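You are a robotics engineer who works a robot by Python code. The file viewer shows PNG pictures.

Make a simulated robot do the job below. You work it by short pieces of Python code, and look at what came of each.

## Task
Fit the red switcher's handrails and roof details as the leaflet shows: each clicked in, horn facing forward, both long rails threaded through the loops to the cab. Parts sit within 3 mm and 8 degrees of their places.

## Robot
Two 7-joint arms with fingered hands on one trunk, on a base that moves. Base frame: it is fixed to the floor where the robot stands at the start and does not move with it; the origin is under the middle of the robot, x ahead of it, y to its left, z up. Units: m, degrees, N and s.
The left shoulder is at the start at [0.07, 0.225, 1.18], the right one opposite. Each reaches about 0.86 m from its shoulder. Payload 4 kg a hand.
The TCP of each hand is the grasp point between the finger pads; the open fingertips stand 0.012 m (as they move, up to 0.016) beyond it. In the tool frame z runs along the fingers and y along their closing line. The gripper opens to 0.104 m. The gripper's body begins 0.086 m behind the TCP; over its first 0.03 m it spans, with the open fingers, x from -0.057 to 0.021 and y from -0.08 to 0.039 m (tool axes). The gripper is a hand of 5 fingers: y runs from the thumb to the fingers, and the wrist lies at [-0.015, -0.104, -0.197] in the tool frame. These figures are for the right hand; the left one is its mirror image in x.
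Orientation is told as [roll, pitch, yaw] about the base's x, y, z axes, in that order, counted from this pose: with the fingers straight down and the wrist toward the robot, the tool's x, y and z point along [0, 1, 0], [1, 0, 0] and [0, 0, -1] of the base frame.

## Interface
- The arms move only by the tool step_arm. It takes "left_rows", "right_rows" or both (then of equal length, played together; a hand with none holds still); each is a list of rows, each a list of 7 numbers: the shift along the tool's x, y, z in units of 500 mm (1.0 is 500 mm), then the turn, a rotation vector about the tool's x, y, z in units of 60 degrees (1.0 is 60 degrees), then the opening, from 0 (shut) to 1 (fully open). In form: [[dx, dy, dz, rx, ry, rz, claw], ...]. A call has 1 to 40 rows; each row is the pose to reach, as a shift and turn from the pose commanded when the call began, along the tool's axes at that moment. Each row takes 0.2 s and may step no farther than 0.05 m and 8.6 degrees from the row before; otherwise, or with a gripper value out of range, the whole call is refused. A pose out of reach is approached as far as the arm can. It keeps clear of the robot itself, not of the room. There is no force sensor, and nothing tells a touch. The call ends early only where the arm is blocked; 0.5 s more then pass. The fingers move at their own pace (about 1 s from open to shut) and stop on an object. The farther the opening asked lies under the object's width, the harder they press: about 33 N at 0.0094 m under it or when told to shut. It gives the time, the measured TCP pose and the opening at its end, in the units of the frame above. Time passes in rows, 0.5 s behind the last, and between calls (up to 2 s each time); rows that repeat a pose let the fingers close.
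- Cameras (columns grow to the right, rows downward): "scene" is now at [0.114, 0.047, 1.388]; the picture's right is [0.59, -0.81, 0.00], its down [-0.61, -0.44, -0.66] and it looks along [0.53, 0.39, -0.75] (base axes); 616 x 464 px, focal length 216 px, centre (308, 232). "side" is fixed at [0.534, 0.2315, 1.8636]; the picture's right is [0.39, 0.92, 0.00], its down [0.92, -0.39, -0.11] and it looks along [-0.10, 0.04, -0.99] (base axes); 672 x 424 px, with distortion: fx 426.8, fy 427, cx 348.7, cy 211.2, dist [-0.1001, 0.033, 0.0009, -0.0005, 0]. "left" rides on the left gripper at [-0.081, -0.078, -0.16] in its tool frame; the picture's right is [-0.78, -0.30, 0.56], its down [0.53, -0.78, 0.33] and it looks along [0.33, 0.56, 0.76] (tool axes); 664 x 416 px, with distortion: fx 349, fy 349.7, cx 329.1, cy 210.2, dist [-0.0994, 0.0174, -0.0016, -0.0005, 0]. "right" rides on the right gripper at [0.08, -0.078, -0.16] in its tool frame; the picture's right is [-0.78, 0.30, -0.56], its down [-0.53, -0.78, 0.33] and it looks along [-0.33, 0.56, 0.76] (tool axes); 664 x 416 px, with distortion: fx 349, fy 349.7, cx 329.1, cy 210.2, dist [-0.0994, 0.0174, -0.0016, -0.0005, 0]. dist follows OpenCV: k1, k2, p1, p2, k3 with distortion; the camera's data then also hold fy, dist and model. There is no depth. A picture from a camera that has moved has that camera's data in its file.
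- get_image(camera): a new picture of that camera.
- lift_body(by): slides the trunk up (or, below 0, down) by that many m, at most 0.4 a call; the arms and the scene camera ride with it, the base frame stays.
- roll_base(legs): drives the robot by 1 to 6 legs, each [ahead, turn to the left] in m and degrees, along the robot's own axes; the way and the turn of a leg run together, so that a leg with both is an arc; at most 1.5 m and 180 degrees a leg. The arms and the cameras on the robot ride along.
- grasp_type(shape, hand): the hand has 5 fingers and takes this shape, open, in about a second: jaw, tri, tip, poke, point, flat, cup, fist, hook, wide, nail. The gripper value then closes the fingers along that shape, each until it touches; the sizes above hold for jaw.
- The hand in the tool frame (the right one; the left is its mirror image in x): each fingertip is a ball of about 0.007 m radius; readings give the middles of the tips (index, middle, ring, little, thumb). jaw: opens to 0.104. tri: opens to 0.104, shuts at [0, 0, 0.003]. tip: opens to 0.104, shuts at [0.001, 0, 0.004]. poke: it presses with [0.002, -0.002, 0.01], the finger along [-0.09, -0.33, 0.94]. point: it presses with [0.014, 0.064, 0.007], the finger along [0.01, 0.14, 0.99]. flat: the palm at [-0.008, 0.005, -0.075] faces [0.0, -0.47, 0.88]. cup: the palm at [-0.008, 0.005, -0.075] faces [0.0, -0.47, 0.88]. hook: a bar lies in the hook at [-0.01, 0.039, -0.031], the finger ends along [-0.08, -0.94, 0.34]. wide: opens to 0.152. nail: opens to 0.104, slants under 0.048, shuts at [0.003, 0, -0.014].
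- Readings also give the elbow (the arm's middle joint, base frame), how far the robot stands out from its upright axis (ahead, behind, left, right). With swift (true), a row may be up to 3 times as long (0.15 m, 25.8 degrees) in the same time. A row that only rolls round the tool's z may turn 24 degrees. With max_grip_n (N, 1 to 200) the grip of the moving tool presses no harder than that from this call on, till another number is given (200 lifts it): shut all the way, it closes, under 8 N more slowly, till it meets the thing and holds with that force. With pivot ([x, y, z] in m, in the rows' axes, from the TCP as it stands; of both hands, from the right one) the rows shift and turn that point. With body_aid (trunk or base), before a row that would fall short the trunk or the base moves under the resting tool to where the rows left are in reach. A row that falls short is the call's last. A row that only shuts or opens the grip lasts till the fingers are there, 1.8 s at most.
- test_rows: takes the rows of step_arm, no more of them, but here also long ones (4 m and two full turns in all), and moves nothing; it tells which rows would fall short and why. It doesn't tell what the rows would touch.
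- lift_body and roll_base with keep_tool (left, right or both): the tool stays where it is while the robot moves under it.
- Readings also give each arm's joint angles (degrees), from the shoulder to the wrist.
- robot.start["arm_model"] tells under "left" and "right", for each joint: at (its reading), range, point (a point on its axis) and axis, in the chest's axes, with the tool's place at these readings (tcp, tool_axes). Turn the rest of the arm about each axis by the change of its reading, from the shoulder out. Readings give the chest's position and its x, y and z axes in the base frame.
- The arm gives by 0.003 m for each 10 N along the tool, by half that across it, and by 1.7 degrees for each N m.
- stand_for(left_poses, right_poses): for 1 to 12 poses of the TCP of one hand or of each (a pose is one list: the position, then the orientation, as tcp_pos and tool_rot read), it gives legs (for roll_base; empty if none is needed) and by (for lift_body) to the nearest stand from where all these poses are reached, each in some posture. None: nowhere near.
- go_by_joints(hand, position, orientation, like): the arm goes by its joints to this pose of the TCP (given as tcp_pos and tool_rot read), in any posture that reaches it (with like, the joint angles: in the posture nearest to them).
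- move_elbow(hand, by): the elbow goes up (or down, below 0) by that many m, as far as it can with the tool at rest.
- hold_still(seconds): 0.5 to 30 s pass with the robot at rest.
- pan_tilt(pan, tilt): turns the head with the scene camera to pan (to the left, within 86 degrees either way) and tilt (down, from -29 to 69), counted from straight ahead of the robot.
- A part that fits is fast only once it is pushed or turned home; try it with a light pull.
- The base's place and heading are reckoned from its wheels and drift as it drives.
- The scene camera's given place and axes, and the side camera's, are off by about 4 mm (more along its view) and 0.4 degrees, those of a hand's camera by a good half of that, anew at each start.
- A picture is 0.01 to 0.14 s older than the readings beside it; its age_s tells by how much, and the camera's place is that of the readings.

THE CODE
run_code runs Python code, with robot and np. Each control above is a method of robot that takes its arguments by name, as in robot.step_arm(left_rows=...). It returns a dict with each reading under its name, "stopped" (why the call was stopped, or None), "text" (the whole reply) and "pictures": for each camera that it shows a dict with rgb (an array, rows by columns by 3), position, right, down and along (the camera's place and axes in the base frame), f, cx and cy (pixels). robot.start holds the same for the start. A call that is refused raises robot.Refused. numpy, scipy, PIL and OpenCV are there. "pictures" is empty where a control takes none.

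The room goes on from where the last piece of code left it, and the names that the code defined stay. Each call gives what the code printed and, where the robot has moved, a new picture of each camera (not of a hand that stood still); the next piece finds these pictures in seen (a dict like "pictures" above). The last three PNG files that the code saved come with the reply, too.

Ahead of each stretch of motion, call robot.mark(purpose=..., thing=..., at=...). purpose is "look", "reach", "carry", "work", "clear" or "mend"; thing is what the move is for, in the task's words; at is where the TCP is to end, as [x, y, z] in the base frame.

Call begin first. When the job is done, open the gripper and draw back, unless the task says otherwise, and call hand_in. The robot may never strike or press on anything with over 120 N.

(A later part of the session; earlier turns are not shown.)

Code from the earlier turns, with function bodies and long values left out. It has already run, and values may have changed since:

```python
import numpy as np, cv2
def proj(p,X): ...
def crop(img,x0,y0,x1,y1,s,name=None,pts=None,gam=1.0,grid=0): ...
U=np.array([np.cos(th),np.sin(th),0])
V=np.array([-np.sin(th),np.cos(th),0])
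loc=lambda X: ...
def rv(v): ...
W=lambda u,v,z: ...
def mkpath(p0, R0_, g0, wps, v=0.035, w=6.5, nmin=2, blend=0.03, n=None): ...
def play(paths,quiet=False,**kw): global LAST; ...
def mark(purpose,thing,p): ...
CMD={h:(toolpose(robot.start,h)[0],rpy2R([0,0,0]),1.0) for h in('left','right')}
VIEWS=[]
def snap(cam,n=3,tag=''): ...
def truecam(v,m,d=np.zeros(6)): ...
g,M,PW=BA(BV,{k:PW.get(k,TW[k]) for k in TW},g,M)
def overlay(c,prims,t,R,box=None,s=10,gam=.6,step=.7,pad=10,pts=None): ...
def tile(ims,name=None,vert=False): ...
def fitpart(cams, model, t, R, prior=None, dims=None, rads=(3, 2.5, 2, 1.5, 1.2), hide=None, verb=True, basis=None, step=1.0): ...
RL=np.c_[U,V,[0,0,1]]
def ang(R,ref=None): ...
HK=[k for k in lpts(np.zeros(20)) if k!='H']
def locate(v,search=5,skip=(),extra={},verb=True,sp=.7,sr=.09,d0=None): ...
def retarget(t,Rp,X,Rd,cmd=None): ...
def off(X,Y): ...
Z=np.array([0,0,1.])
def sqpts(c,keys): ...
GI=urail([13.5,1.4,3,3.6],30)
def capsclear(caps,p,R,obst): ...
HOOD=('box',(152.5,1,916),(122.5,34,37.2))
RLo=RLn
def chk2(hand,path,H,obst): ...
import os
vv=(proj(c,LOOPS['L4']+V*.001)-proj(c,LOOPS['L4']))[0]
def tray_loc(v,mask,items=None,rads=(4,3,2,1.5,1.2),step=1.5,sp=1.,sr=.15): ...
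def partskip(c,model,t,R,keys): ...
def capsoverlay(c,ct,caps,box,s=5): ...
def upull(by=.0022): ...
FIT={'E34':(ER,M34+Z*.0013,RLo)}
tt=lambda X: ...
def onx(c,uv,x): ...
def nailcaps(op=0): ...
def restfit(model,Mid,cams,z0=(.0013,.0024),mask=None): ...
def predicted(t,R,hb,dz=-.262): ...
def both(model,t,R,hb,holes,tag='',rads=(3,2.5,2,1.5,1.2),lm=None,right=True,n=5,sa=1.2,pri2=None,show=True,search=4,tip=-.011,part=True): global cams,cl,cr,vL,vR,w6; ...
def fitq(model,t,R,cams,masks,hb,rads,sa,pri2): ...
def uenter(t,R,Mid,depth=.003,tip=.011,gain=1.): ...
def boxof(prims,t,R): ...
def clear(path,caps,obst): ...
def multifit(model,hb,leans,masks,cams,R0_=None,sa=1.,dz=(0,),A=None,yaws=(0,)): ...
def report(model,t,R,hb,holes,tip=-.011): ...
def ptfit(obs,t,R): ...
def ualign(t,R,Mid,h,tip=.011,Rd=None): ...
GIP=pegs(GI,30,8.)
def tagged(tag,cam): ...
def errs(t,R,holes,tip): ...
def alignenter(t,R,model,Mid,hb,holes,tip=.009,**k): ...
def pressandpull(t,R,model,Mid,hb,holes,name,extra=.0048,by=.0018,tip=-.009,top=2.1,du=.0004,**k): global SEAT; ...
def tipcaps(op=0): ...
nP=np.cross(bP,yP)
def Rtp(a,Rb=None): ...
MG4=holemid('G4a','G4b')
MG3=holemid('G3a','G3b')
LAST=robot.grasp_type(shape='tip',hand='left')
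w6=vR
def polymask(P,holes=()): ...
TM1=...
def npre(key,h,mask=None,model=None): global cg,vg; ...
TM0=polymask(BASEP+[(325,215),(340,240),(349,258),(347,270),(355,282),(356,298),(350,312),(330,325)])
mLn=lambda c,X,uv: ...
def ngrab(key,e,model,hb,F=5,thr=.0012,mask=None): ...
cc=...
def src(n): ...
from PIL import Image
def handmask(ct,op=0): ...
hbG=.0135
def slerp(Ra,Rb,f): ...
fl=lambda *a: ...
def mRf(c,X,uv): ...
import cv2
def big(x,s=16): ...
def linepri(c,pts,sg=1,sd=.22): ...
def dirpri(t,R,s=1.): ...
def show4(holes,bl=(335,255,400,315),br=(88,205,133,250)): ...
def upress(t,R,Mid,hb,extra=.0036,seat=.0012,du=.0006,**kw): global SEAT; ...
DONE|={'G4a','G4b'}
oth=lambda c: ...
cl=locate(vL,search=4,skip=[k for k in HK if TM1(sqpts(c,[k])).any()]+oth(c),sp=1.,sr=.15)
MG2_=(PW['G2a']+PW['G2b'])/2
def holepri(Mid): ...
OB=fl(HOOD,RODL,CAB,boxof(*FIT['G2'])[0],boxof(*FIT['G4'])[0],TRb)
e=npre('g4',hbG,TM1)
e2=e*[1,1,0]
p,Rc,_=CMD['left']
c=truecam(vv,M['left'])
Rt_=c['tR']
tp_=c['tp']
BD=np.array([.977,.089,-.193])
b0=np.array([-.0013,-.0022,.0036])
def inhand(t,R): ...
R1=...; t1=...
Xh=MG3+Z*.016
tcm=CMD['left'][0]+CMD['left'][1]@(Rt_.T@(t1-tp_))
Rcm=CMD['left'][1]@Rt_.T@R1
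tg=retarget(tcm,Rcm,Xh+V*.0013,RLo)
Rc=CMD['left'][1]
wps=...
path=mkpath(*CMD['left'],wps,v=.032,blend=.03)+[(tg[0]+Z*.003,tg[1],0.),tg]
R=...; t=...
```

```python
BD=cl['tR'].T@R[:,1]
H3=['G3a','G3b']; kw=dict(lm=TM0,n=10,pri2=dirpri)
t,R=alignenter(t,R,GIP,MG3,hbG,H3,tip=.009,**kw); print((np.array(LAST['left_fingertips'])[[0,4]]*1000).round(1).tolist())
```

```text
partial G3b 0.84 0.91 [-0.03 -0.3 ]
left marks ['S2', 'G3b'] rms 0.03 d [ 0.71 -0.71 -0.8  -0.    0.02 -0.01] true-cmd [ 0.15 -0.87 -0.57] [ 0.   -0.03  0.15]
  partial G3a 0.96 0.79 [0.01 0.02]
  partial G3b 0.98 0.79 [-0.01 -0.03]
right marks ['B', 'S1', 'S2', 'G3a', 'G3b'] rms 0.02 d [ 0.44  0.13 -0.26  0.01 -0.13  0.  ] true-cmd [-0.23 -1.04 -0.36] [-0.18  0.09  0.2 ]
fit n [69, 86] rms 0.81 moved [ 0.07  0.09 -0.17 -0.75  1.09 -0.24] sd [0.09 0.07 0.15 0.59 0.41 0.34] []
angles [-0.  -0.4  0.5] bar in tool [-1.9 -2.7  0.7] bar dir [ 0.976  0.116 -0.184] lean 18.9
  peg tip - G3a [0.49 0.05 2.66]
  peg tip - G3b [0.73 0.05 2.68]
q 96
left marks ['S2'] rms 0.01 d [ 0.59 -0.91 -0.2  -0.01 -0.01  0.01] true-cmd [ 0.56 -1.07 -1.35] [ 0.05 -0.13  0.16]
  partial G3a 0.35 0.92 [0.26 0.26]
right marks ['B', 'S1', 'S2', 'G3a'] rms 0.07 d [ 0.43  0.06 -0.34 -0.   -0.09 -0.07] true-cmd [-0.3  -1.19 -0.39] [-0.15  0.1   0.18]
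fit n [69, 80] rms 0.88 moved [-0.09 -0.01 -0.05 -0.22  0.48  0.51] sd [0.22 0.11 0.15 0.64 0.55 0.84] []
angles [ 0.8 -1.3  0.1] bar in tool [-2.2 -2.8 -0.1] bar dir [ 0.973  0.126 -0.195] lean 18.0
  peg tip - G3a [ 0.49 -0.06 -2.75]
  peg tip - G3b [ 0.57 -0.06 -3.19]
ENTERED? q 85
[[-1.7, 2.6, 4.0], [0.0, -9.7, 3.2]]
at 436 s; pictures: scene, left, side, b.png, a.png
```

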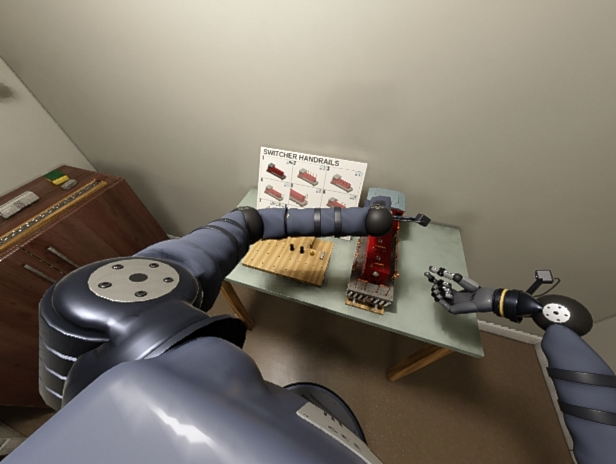

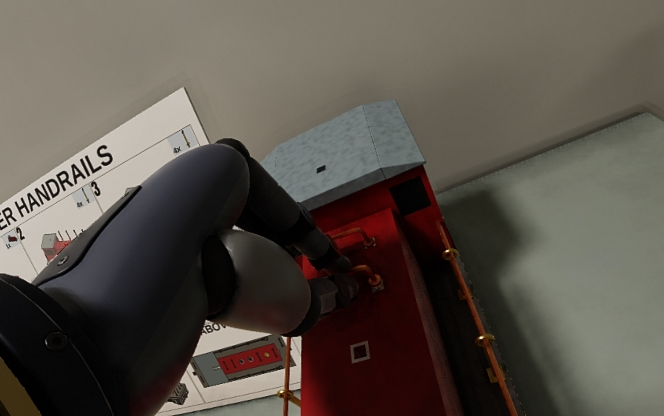

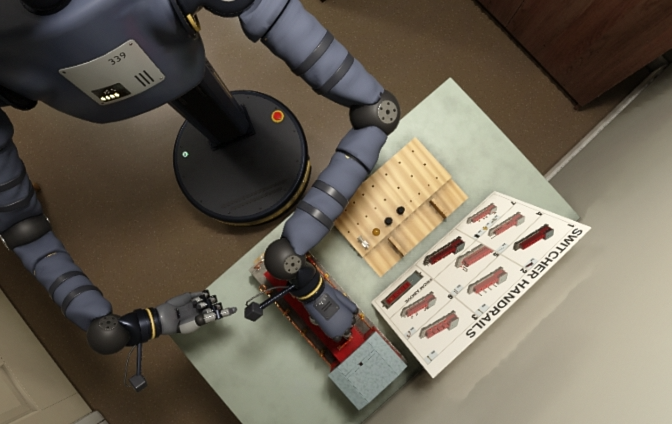

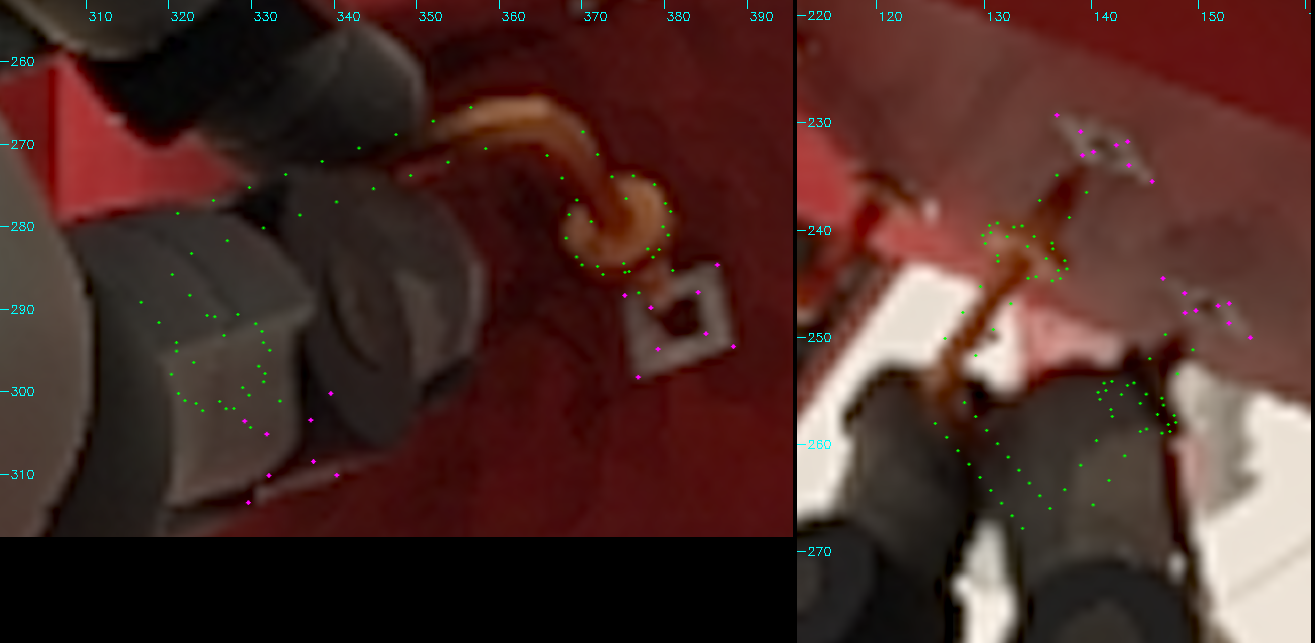

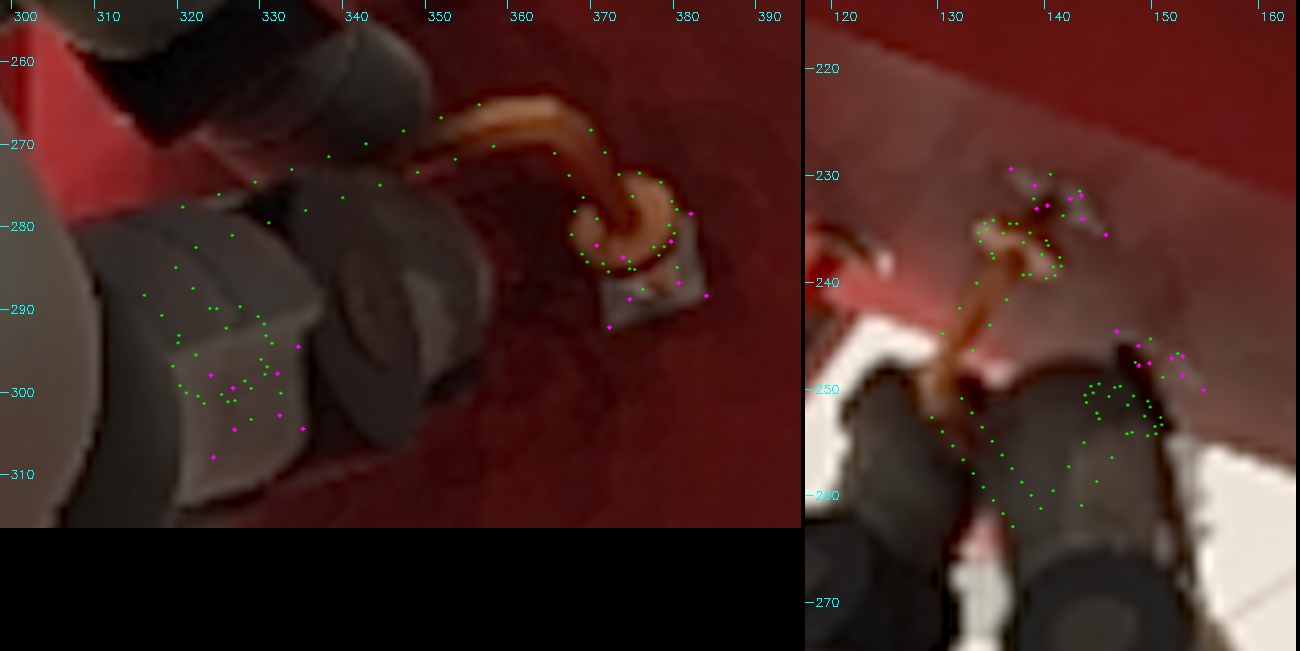

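```python
print('thumb to hood now',capsclear(tipcaps(0),cl['tp'],cl['tR'],[HOOD]),off(t,MG3))
mark('work','last grab iron: press it home',CMD['left'][0]+Z*(MG3-t)[2])
upress(t,R,MG3,hbG,extra=.0034,seat=.0014,du=.0002,max_grip_n=6)
t,R=both(GIP,MG3+Z*.0018,RLo,hbG,H3,'prG3',sa=2.5,part=False,rads=(2,1.5,1.2),tip=-.009,lm=TM0,n=10,pri2=holepri(MG3)); print('PRESSED',off(t,MG3),round(FITQ),(np.array(LAST['left_fingertips'])[[0,4]]*1000).round(1).tolist())
print('thumb to hood now',capsclear(tipcaps(0),cl['tp'],cl['tR'],[HOOD]))
```

```text
thumb to hood now [6.55835511] [ 0.32 -0.19  6.03]
left marks ['S2'] rms 0.01 d [ 0.39 -0.57 -0.13 -0.   -0.    0.01] true-cmd [-0.52 -1.07  0.19] [ 0.05 -0.11  0.19]
right marks ['B', 'S1', 'S2'] rms 0.03 d [ 0.7   0.39 -0.48  0.01 -0.1   0.01] true-cmd [-0.07 -0.91 -0.54] [-0.15  0.07  0.26]
angles [-0.6  3.9 -0.1] bar in tool [-2.7  0.2 -2.1] bar dir [ 0.978  0.122 -0.17 ] lean 23.3
  peg tip - G3a [-0.28 -0.02 -6.58]
  peg tip - G3b [-0.33 -0.02 -6.26]
PRESSED [0.3  0.08 2.56] 93 [[-2.3, 4.4, 3.3], [-0.6, -6.2, 3.2]]
thumb to hood now [0.06341183]
at 438 s; pictures: scene, left, side, a.png
```

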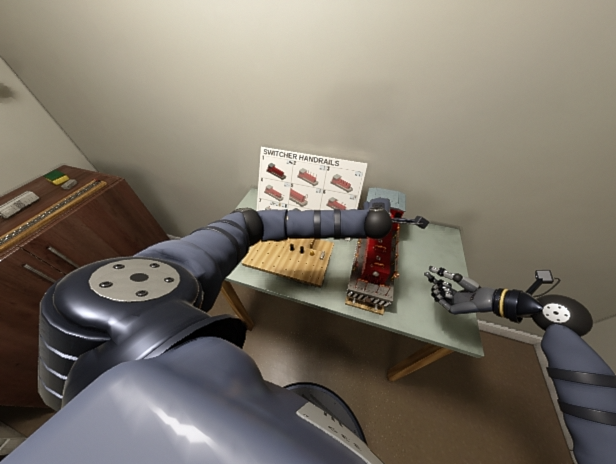

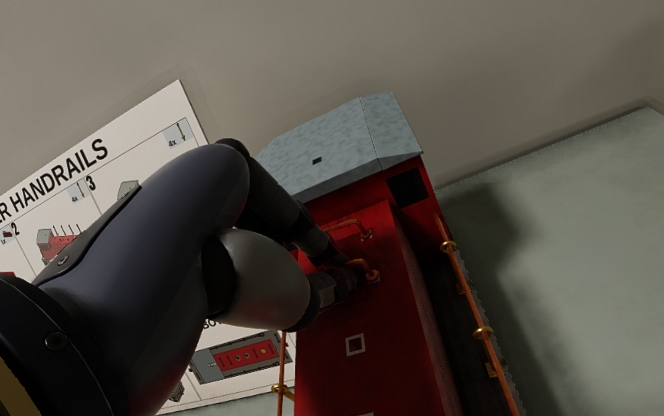

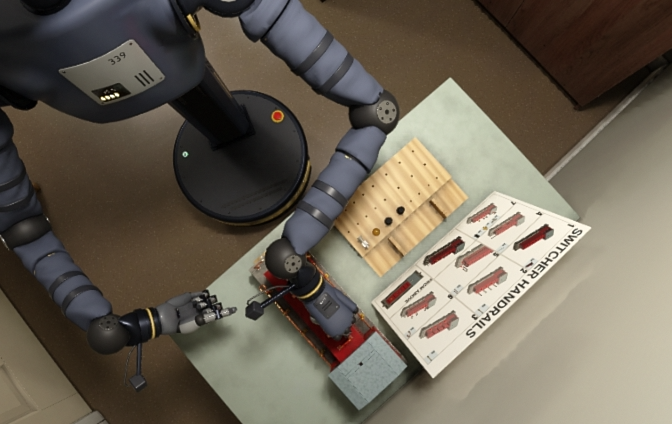

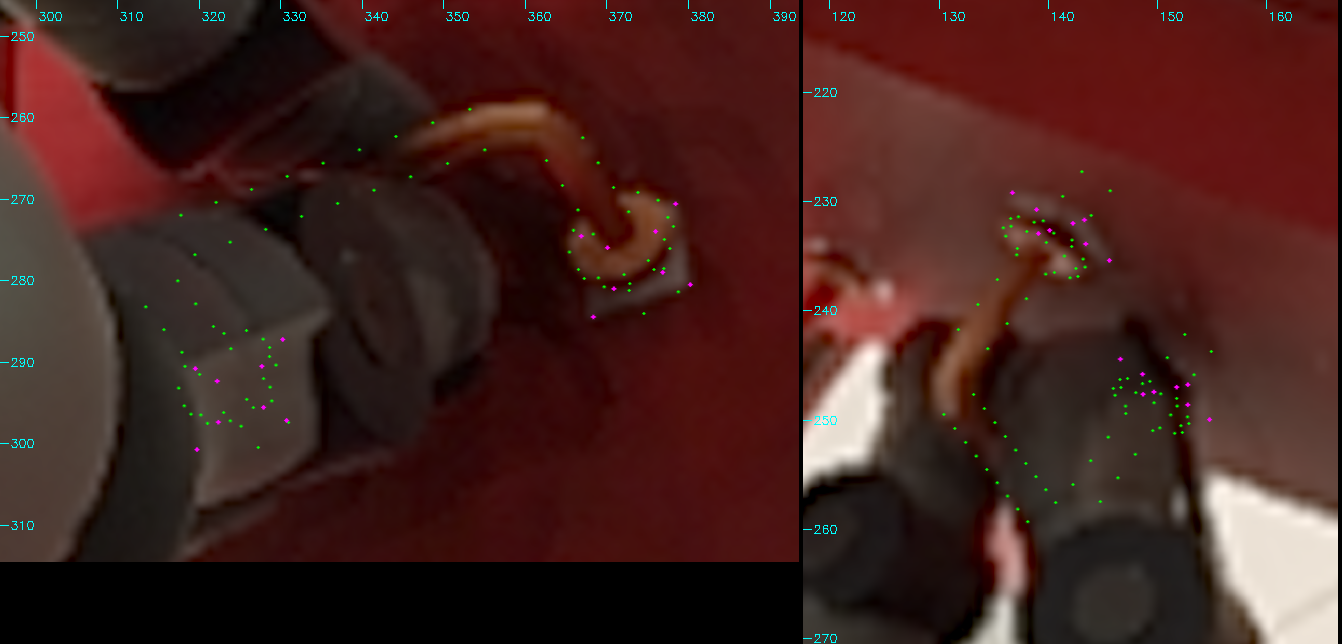

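```python
p,Rc,_=CMD['left']
tgt=MG3+Z*.016-Rc@np.array([-.0010,-.0016,.0052])+V*.0010+Z*.0008
print(off(tgt,p))
mark('work','last grab iron: pinch higher to press it home',tgt)
play({'left':[(p+Z*.0022,Rc,0.),(p+Z*.0030,Rc,.07),(p+(tgt-p)*.7,Rc,.07),(tgt,Rc,.07),(tgt,Rc,0.),(tgt,Rc,0.)]},quiet=True,max_grip_n=6)
t,R=both(GIP,MG3+Z*.0025,RLo,hbG,H3,'rpG3',sa=2.5,part=False,rads=(2,1.5,1.2),tip=-.009,lm=TM0,n=10,pri2=holepri(MG3)); print('REPINCHED',off(t,MG3),round(FITQ),(np.array(LAST['left_fingertips'])[[0,4]]*1000).round(1).tolist())
```

```text
[-2.5  -0.41  8.67]
left marks ['S2'] rms 0.01 d [ 0.84 -0.83 -0.07 -0.01 -0.01  0.01] true-cmd [-1.19 -1.01  1.41] [-0.04 -0.13  0.13]
right marks ['B', 'S1'] rms 0.04 d [ 0.63  0.33 -0.39  0.01 -0.09  0.  ] true-cmd [-0.73 -0.97 -0.15] [-0.16  0.06  0.25]
angles [ 0.2 -0.8 -0.8] bar in tool [-0.3 -1.6  8.1] bar dir [ 0.974  0.138 -0.18 ] lean 18.6
  peg tip - G3a [ 0.33  0.17 -7.04]
  peg tip - G3b [-0.11  0.17 -7.14]
REPINCHED [-0.01  0.14  1.91] 103 [[-1.6, 1.7, 2.9], [-0.6, -6.2, 3.2]]
at 441 s; pictures: scene, right, left, side, a.png
```

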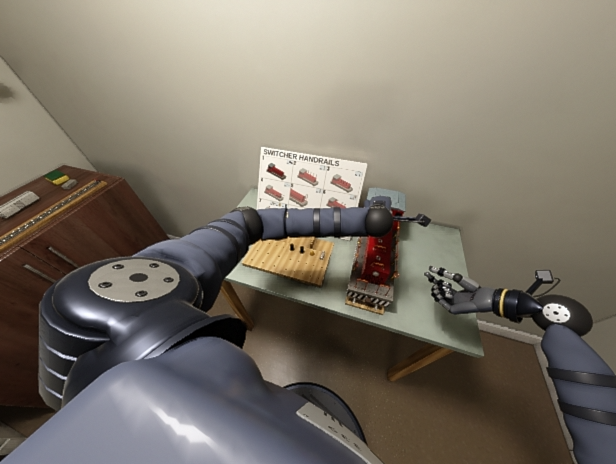

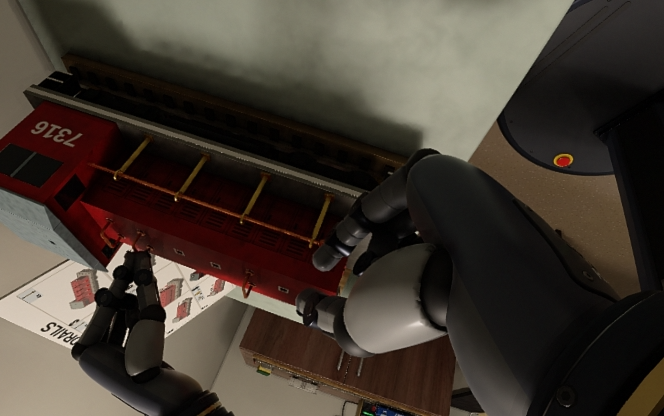

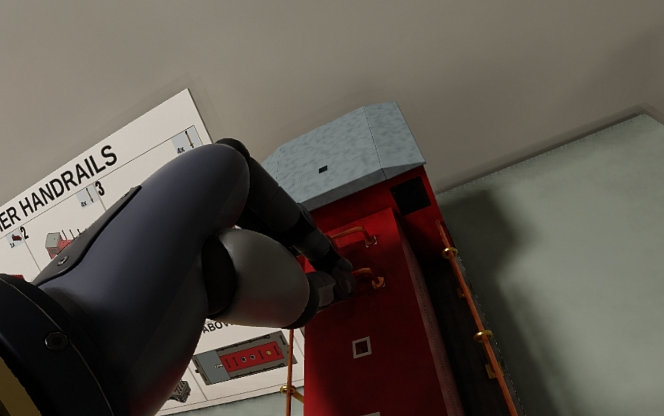

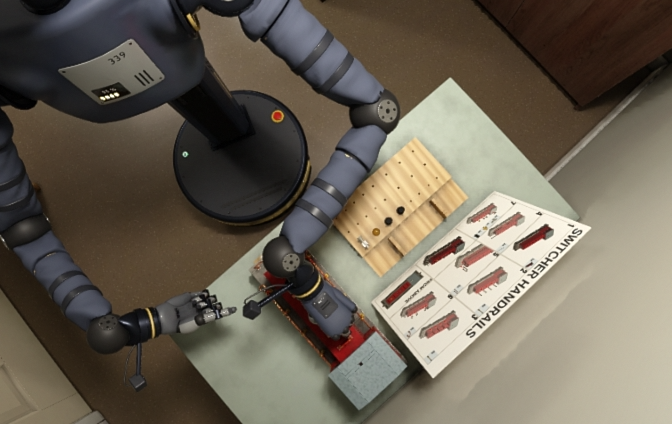

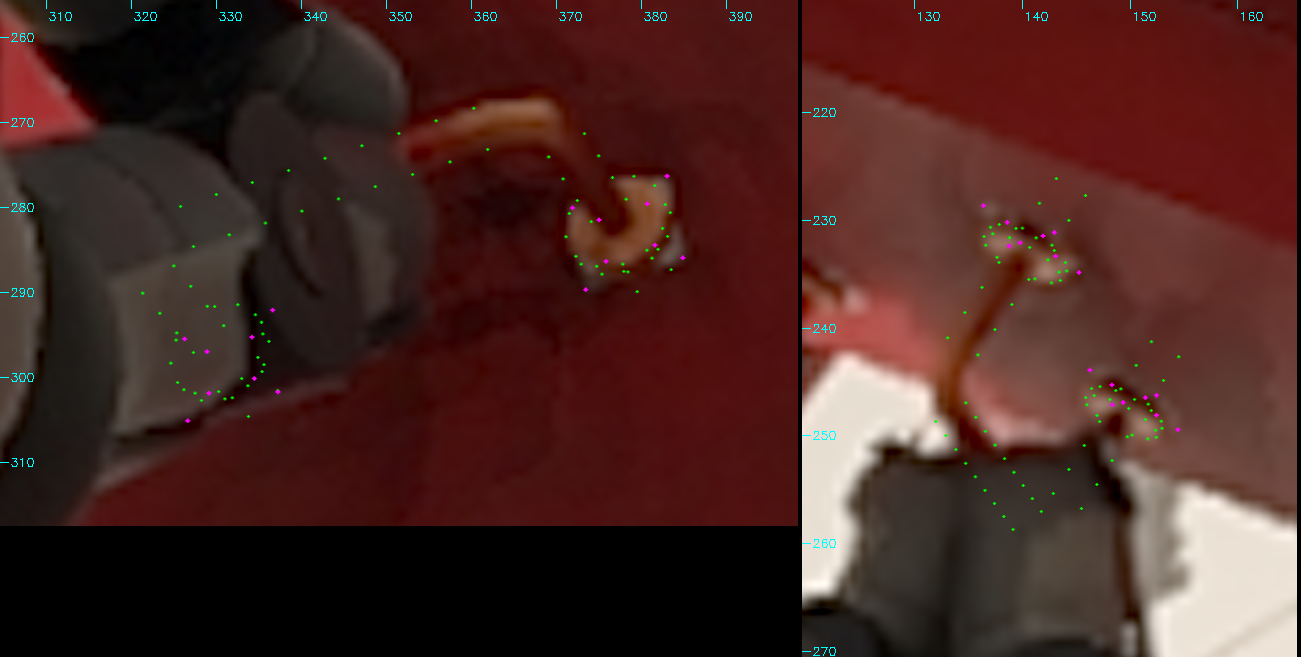

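```python
p,Rc,_=CMD['left']
play({'left':[(p-Z*.0013+U*.0004,Rc,0.)]},quiet=True)
t,R=both(GIP,MG3+Z*.002,RLo,hbG,H3,'pr2G3',sa=2.5,part=False,rads=(2,1.5,1.2),tip=-.009,lm=TM0,n=10,pri2=holepri(MG3)); print('PRESSED',off(t,MG3),round(FITQ),(np.array(LAST['left_fingertips'])[[0,4]]*1000).round(1).tolist())
os.replace('a.png','b.png')
if off(t,MG3)[2]<2.1:
    tg2=MG3+Z*.0152-Rc@np.array([-.0010,-.0018,.0022])+V*.0010+Z*.0003; print(off(tg2,p))
    mark('work','light pull on the last grab iron',tg2+Z*.003)
    play({'left':[(p,Rc,.06),(tg2,Rc,.06),(tg2,Rc,0.),(tg2,Rc,0.)]},quiet=True,max_grip_n=4.5)
    t,R=both(GIP,MG3+Z*.002,RLo,hbG,H3,'rp2G3',sa=2.5,part=False,rads=(2,1.5,1.2),tip=-.009,lm=TM0,n=10,pri2=holepri(MG3)); print('PINCHED',off(t,MG3),round(FITQ),(np.array(LAST['left_fingertips'])[[0,4]]*1000).round(1).tolist())
```

```text
left marks ['S2'] rms 0.01 d [ 0.78 -0.87 -0.1  -0.01 -0.01  0.01] true-cmd [-2.1  -1.3   2.47] [-0.05 -0.13  0.04]
right marks ['B', 'S1', 'S2'] rms 0.03 d [ 0.56 -0.47 -0.55 -0.03 -0.06 -0.03] true-cmd [-1.1  -1.09 -0.08] [-0.1   0.06  0.22]
angles [ 0.1 -0.3 -0.5] bar in tool [-0.2 -0.9  8.3] bar dir [ 0.975  0.132 -0.181] lean 19.0
  peg tip - G3a [ 0.32  0.06 -7.24]
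  peg tip - G3b [ 0.03  0.06 -7.29]
PRESSED [0.12 0.04 1.74] 107 [[-2.2, 1.7, 3.3], [1.1, -5.1, 4.1]]
[ 1.23 -0.51 -3.99]
left marks ['S2'] rms 0.01 d [ 0.14 -0.66 -0.27 -0.   -0.    0.01] true-cmd [-2.48 -1.36  4.71] [-0.14 -0.33  0.11]
right marks ['B', 'S1', 'S2'] rms 0.03 d [ 0.71  0.02 -0.42 -0.01 -0.07 -0.02] true-cmd [-2.12 -0.79  0.34] [-0.09 -0.02  0.2 ]
angles [ 0.5 -1.2 -0.1] bar in tool [ 0.3 -1.3  7.4] bar dir [ 0.973  0.129 -0.191] lean 18.3
  peg tip - G3a [ 0.3   0.17 -7.03]
  peg tip - G3b [ 0.23  0.17 -7.28]
PINCHED [0.07 0.1  1.84] 95 [[-2.4, 1.0, 3.6], [0.8, -6.4, 4.3]]
at 442 s; pictures: scene, right, side, b.png, a.png
```

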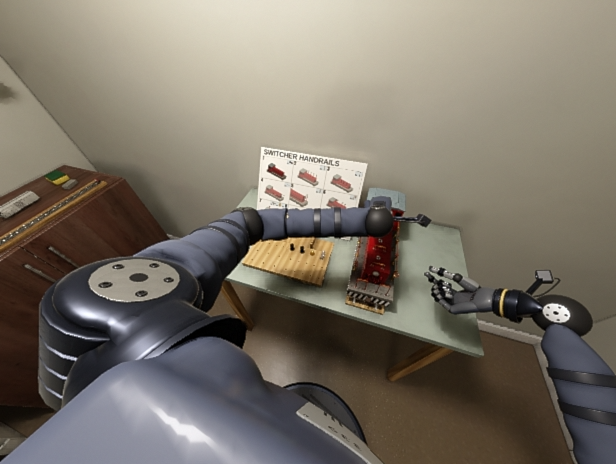

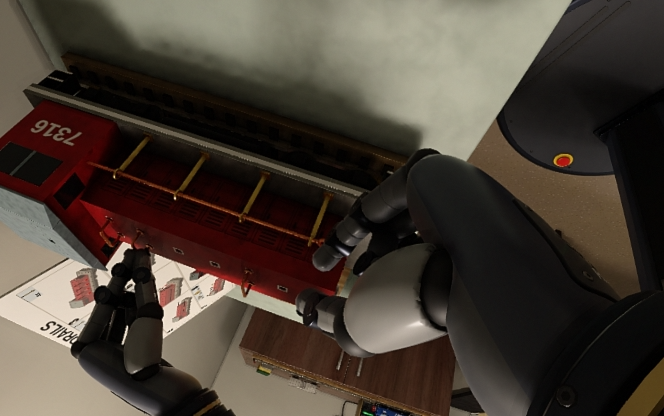

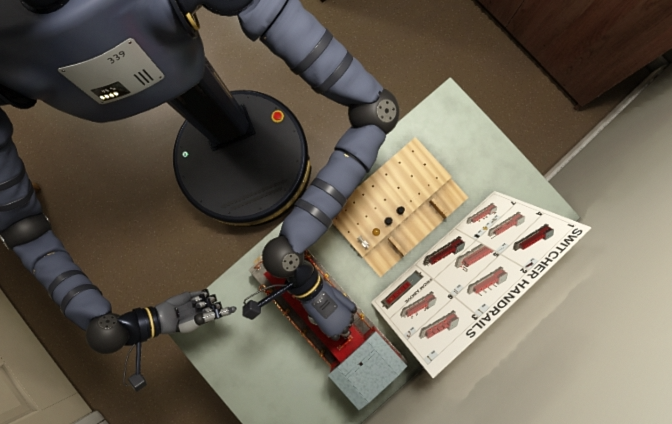

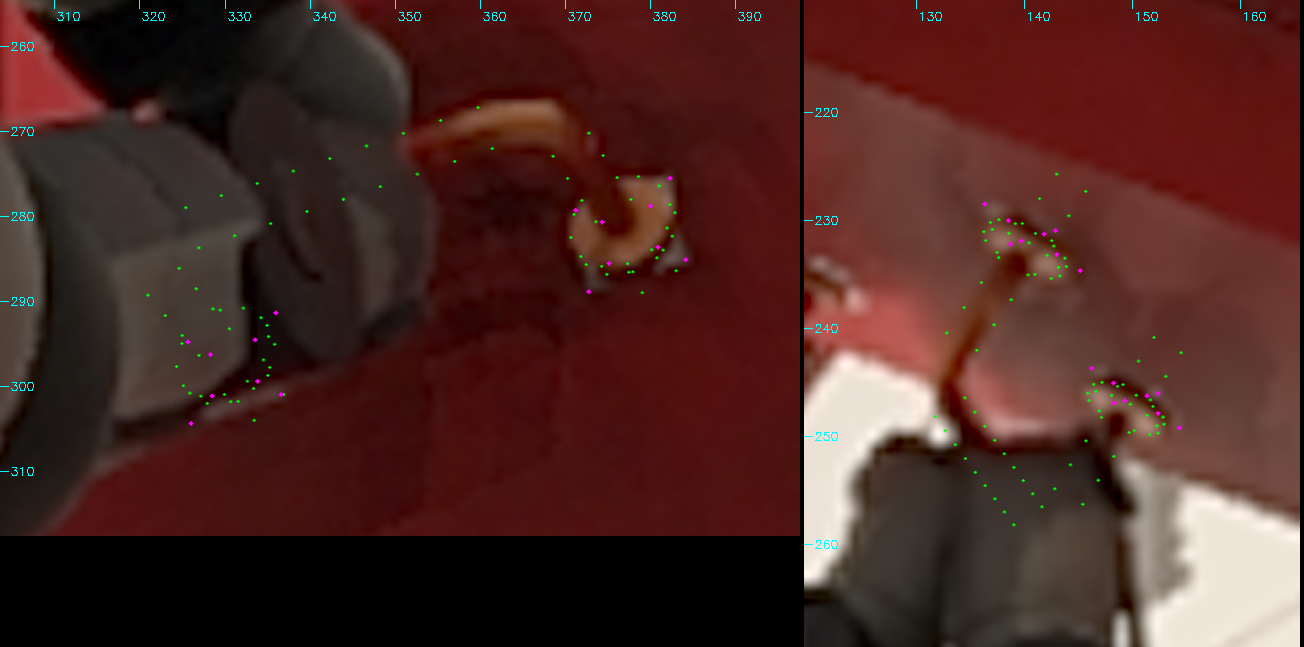

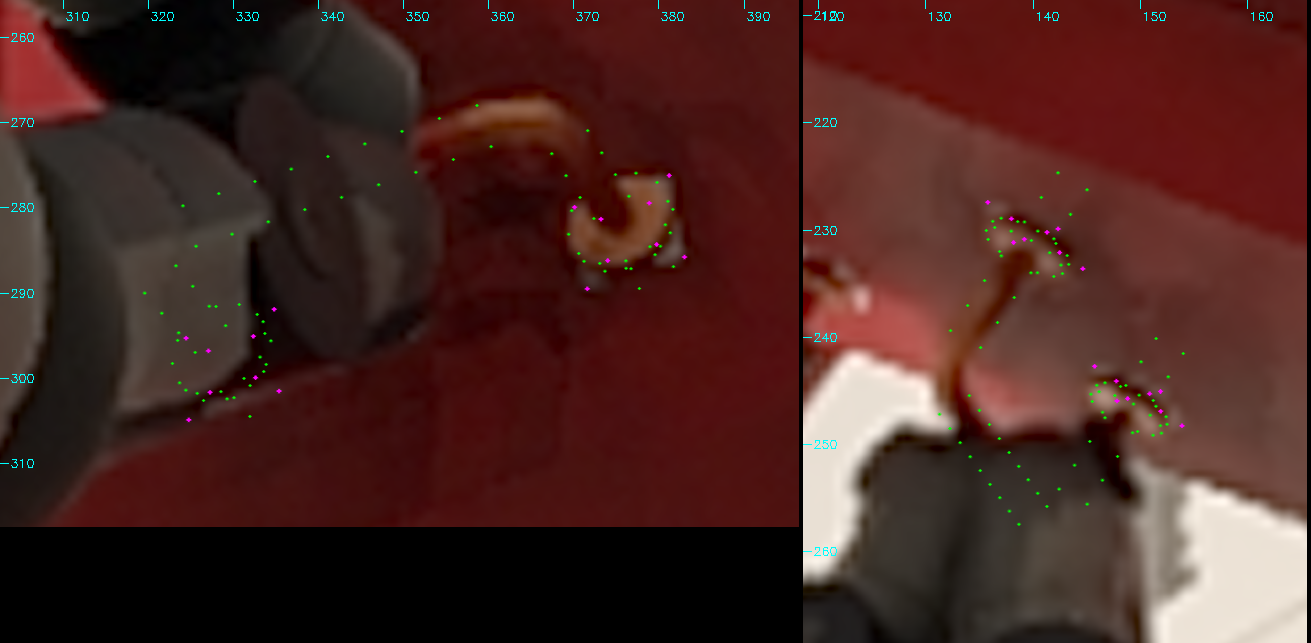

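```python
p,Rc,_=CMD['left']; n_=Rc@nP; p1=p+Z*.0065-U*.002
mark('clear','last grab iron',p1-n_*.03)
play({'left':[(p+(p1-p)*.6,Rc,0.),(p1,Rc,.03),(p1-n_*.005,Rc,.08),(p1-n_*.016,Rc,.12),(p1-n_*.03,Rc,.12)]},quiet=True)
print((np.array(LAST['left_fingertips'])[[0,4]]*1000).round(1).tolist())
FIT['G3']=(GI,MG3+Z*.0011,RLo); DONE|={'G3a','G3b'}
vL=snap('left',10,'relG3'); vR=snap('right',12,'relG3')
c=truecam(vL,M['left']); cl=locate(vL,search=4,skip=[k for k in HK if TM1(sqpts(c,[k])).any()]+oth(c),sp=1.,sr=.15)
c=truecam(vR,M['right'],w6['d']); hm=handmask(cl,6); cr=locate(vR,search=3,skip=[k for k in HK if hm(c,PW[k][None]+Z*.001,None)[0]]+oth(c),sp=1.2,sr=.2)
for nm,Mx in(('G3',MG3),('G4',MG4),('G2',MG2_)): print(nm); restfit(GI,Mx,[cr])
print('left'); restfit(GI,MG3,[cl],mask=TM1); restfit(GI,MG4,[cl],mask=TM1)
tile([overlay(cr,GI,MG3+Z*.0017,RLo,box=(95,210,165,265),s=11,step=2.5,pts=sqpts(cr,['G3a','G3b']))],'a.png')
```

```text
[[-0.9, 13.5, 4.1], [-0.1, -13.9, 3.7]]
left marks ['S2'] rms 0.01 d [ 0.67 -0.22  0.16 -0.01 -0.01  0.  ] true-cmd [-0.71 -0.97 -0.43] [-0.03 -0.09  0.03]
right marks ['B', 'S1', 'S2'] rms 0.08 d [ 0.28 -0.01 -0.52 -0.   -0.09 -0.01] true-cmd [-0.14 -1.17 -0.29] [-0.14  0.12  0.26]
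G3
  rest [-0.04  0.06  1.77] [ 0.  -0.9 -1.2] 124
  rest [-0.04  0.07  1.77] [ 0.1 -0.9 -1.2] 124
G4
  rest [ 0.   -0.02  1.39] [-1.1  1.7 -1.5] 131
  rest [-0.01 -0.01  1.4 ] [-1.1  1.7 -1.5] 131
G2
  rest [0.03 0.01 1.65] [-0.4 -0.  -0.2] 129
  rest [0.07 0.   1.73] [-0.3 -0.6 -0.2] 121
left
  rest [0.03 0.01 1.77] [-0.4 -0.2 -0.1] 59
  rest [0.03 0.01 1.77] [-0.4 -0.2 -0.1] 58
  rest [ 0.09 -0.2   1.62] [-0.8 -0.3 -1.3] 103
  rest [ 0.09 -0.18  1.62] [-0.8 -0.3 -1.1] 103
at 444 s; pictures: scene, right, left, side, a.png
```

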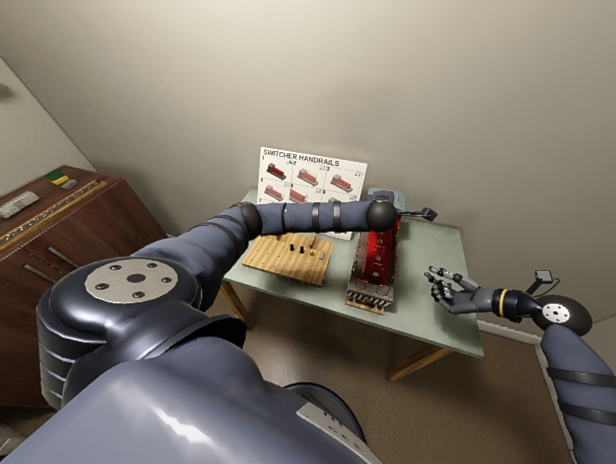

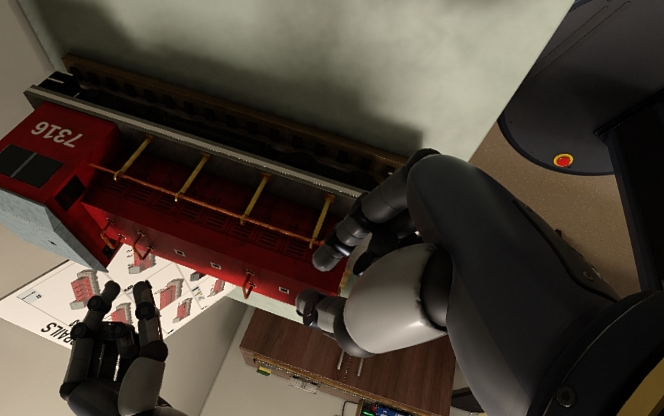

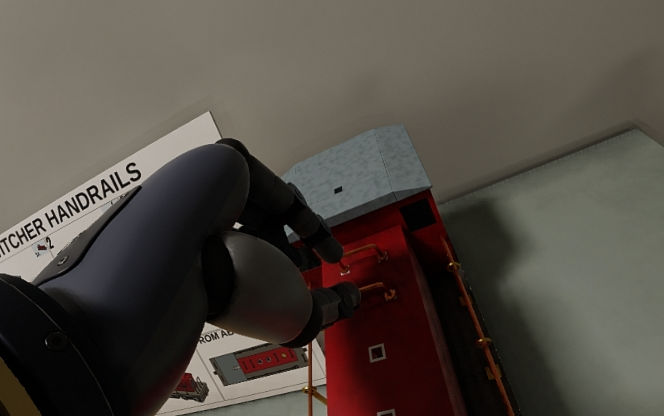

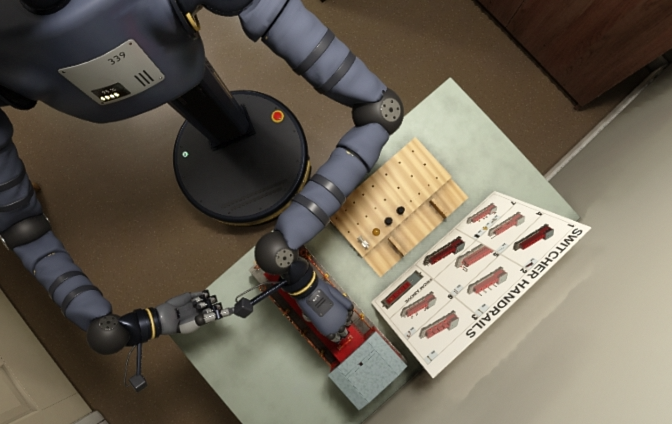

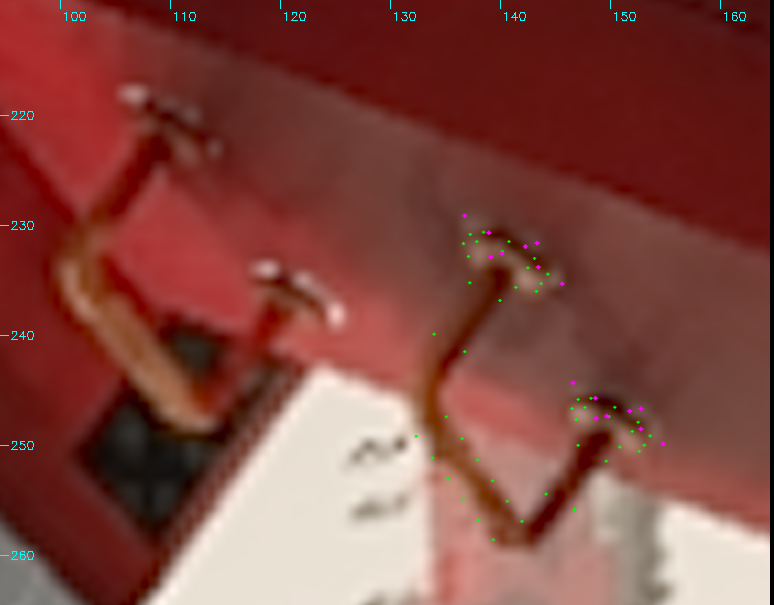

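```python
def camof(v): return v['c'] if 'c' in v else truecam(v,M[v['cam']])
PT={'horn':W(119,176,832),'bell':W(121,217,832),'s1':W(121.5,256.5,834),'s2':W(121.5,296.4,834)}
cand={k:[] for k in PT}
for i,v in enumerate(VIEWS):
    if v['cam'] not in('left','right'): continue
    c=camof(v)
    for k,X in PT.items():
        d=X-c['position']; 
        if d@c['along']<.05: continue
        uv=proj(c,[X]); dist=np.linalg.norm(d)
        if not(25<uv[0,0]<640 and 25<uv[0,1]<392) or dist>.36: continue
        if v['cam']=='left' and (TM1(uv)|TM0(uv))[0]: continue
        dl=RL.T@d/dist; cand[k].append((i,v['tag'],round(dist*1000),round(np.degrees(np.arctan2(dl[1],dl[0]))),round(np.degrees(np.arcsin(-dl[2]))),'c' in v))
for k in cand: print(k,[x for x in cand[k] if x[1]])
```

```text
horn [(74, 'presA2', 279, -27, 46, True), (80, 'presB2', 255, -37, 53, True), (86, 'presA1', 265, -16, 50, True), (91, 'presB1', 240, -22, 58, True), (97, 'overrail', 254, 156, 89, False), (98, 'prerail1', 187, 152, 89, True), (99, 'prerail2', 185, 177, 79, True), (100, 'railheld', 187, 178, 80, False), (101, 'raillift', 207, 177, 80, False), (117, 'prerail3', 167, 2, 72, True), (120, 'rail2held', 166, 1, 71, True), (121, 'rail2lift', 188, 1, 73, True), (189, 'Lfree', 232, -28, 46, True), (211, 'pre2L', 259, -13, 42, True), (234, 'restL', 262, -13, 42, True), (237, 'tray1', 323, -27, 44, True), (238, 'tray2', 304, -35, 41, True), (269, 'preg1', 254, 9, 30, True), (271, 'shutg1', 254, 9, 31, True), (286, 'preg3', 247, -8, 36, True), (288, 'shutg3', 247, -8, 36, True), (299, 'tray3', 303, 11, 41, True), (301, 'preg2', 229, 13, 29, True), (302, 'shutg2', 230, 13, 29, True), (303, 'liftg2', 241, 13, 33, True), (304, 'liftg2b', 241, 13, 33, True), (307, 'chk', 241, 12, 33, False), (326, 'preg4', 223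, -4, 35, True), (327, 'shutg4', 223, -4, 35, True), (328, 'liftg4', 236, -5, 39, False)]
bell [(0, 'hoverA4', 320, -36, 49, True), (51, 'presB3', 209, -18, 53, True), (74, 'presA2', 270, -16, 48, True), (80, 'presB2', 244, -23, 57, True), (86, 'presA1', 263, -2, 51, True), (91, 'presB1', 236, -3, 60, True), (97, 'overrail', 258, 91, 81, False), (98, 'prerail1', 192, 92, 77, True), (99, 'prerail2', 189, 128, 73, True), (100, 'railheld', 191, 127, 74, False), (101, 'raillift', 211, 127, 75, False), (117, 'prerail3', 173, 38, 66, True), (120, 'rail2held', 172, 37, 66, True), (121, 'rail2lift', 193, 37, 69, True), (237, 'tray1', 313, -18, 45, True), (238, 'tray2', 290, -25, 43, True), (240, 'pree1', 216, -29, 32, True), (241, 'shutE1', 217, -29, 32, True), (242, 'liftE1', 234, -29, 39, True), (286, 'preg3', 247, 4, 36, True), (288, 'shutg3', 247, 4, 36, True), (326, 'preg4', 226, 9, 34, True), (327, 'shutg4', 226, 8, 35, True), (328, 'liftg4', 238, 8, 38, False)]
s1 [(0, 'hoverA4', 305, -26, 52, True), (21, 'preA3', 239, 1, 42, True), (23, 'heldA3', 238, 0, 42, True), (34, 'presB4', 210, -20, 53, True), (51, 'presB3', 205, 1, 54, True), (74, 'presA2', 264, -3, 48, True), (80, 'presB2', 237, -6, 58, True), (86, 'presA1', 264, 12, 50, True), (91, 'presB1', 237, 16, 58, True), (97, 'overrail', 265, 90, 72, False), (98, 'prerail1', 202, 91, 66, True), (117, 'prerail3', 185, 56, 58, True), (120, 'rail2held', 184, 55, 57, True), (121, 'rail2lift', 204, 55, 61, True), (238, 'tray2', 279, -14, 45, True), (240, 'pree1', 202, -17, 34, True), (241, 'shutE1', 203, -17, 34, True), (242, 'liftE1', 221, -17, 41, True), (255, 'pree2', 226, -35, 32, True), (257, 'shute2', 227, -35, 32, True)]
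s2 [(0, 'hoverA4', 297, -15, 54, True), (2, 'pregraspA4', 234, -3, 44, True), (3, 'heldA4', 235, -3, 44, False), (4, 'reopenA4', 241, -3, 45, False), (5, 'held2A4', 240, -3, 45, False), (6, 'liftA4', 265, -3, 50, False), (21, 'preA3', 242, 13, 41, True), (23, 'heldA3', 241, 13, 42, True), (34, 'presB4', 205, -2, 54, True), (51, 'presB3', 209, 19, 53, True), (74, 'presA2', 266, 10, 48, True), (80, 'presB2', 239, 13, 58, True), (86, 'presA1', 272, 24, 48, True), (97, 'overrail', 280, 90, 64, False), (98, 'prerail1', 222, 90, 57, True), (117, 'prerail3', 206, 66, 49, True), (120, 'rail2held', 205, 65, 49, True), (121, 'rail2lift', 223, 65, 53, True), (238, 'tray2', 275, -3, 46, True), (240, 'pree1', 196, -4, 35, True), (241, 'shutE1', 198, -3, 35, True), (242, 'liftE1', 216, -3, 42, True), (255, 'pree2', 210, -24, 34, True), (257, 'shute2', 210, -24, 35, True)]
at 444 s; pictures: none, as the robot has not moved
```

```python
def cr_(i,X,half=30,size=440,pts=None,gam=.7):
    v=VIEWS[i]; c=camof(v); q=proj(c,[X])[0]; d=np.linalg.norm(X-c['position']); h=int(half*.349/d*.62)
    x0,y0=int(q[0])-h,int(q[1])-h
    return crop(v['rgb'],max(x0,0),max(y0,0),x0+2*h,y0+2*h,size/(2*h),gam=gam,grid=10,pts=pts)
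def sheet(rows,name):
    A=[np.hstack([cv2.resize(np.array(x),(440,440)) for x in r_]) for r_ in rows]; w=max(a.shape[1] for a in A)
    Image.fromarray(np.vstack([np.pad(a,((0,0),(0,w-a.shape[1]),(0,0))) for a in A]).astype(np.uint8)).save(name)
sheet([[cr_(i,PT['horn'],40) for i in(98,117,326)],[cr_(i,PT['horn'],40) for i in(301,80,189)]],'a.png')
sheet([[cr_(i,PT['bell'],30) for i in(240,326,117)],[cr_(i,PT['s1'],36) for i in(240,117,34)]],'b.png')
v=VIEWS[326]; Image.fromarray(VIEWS[328]['rgb'][100:200,90:480].astype(np.uint8)).resize((1560,400),Image.LANCZOS).save('c.png')
```

```text
at 444 s; pictures: a.png, b.png, c.png
```

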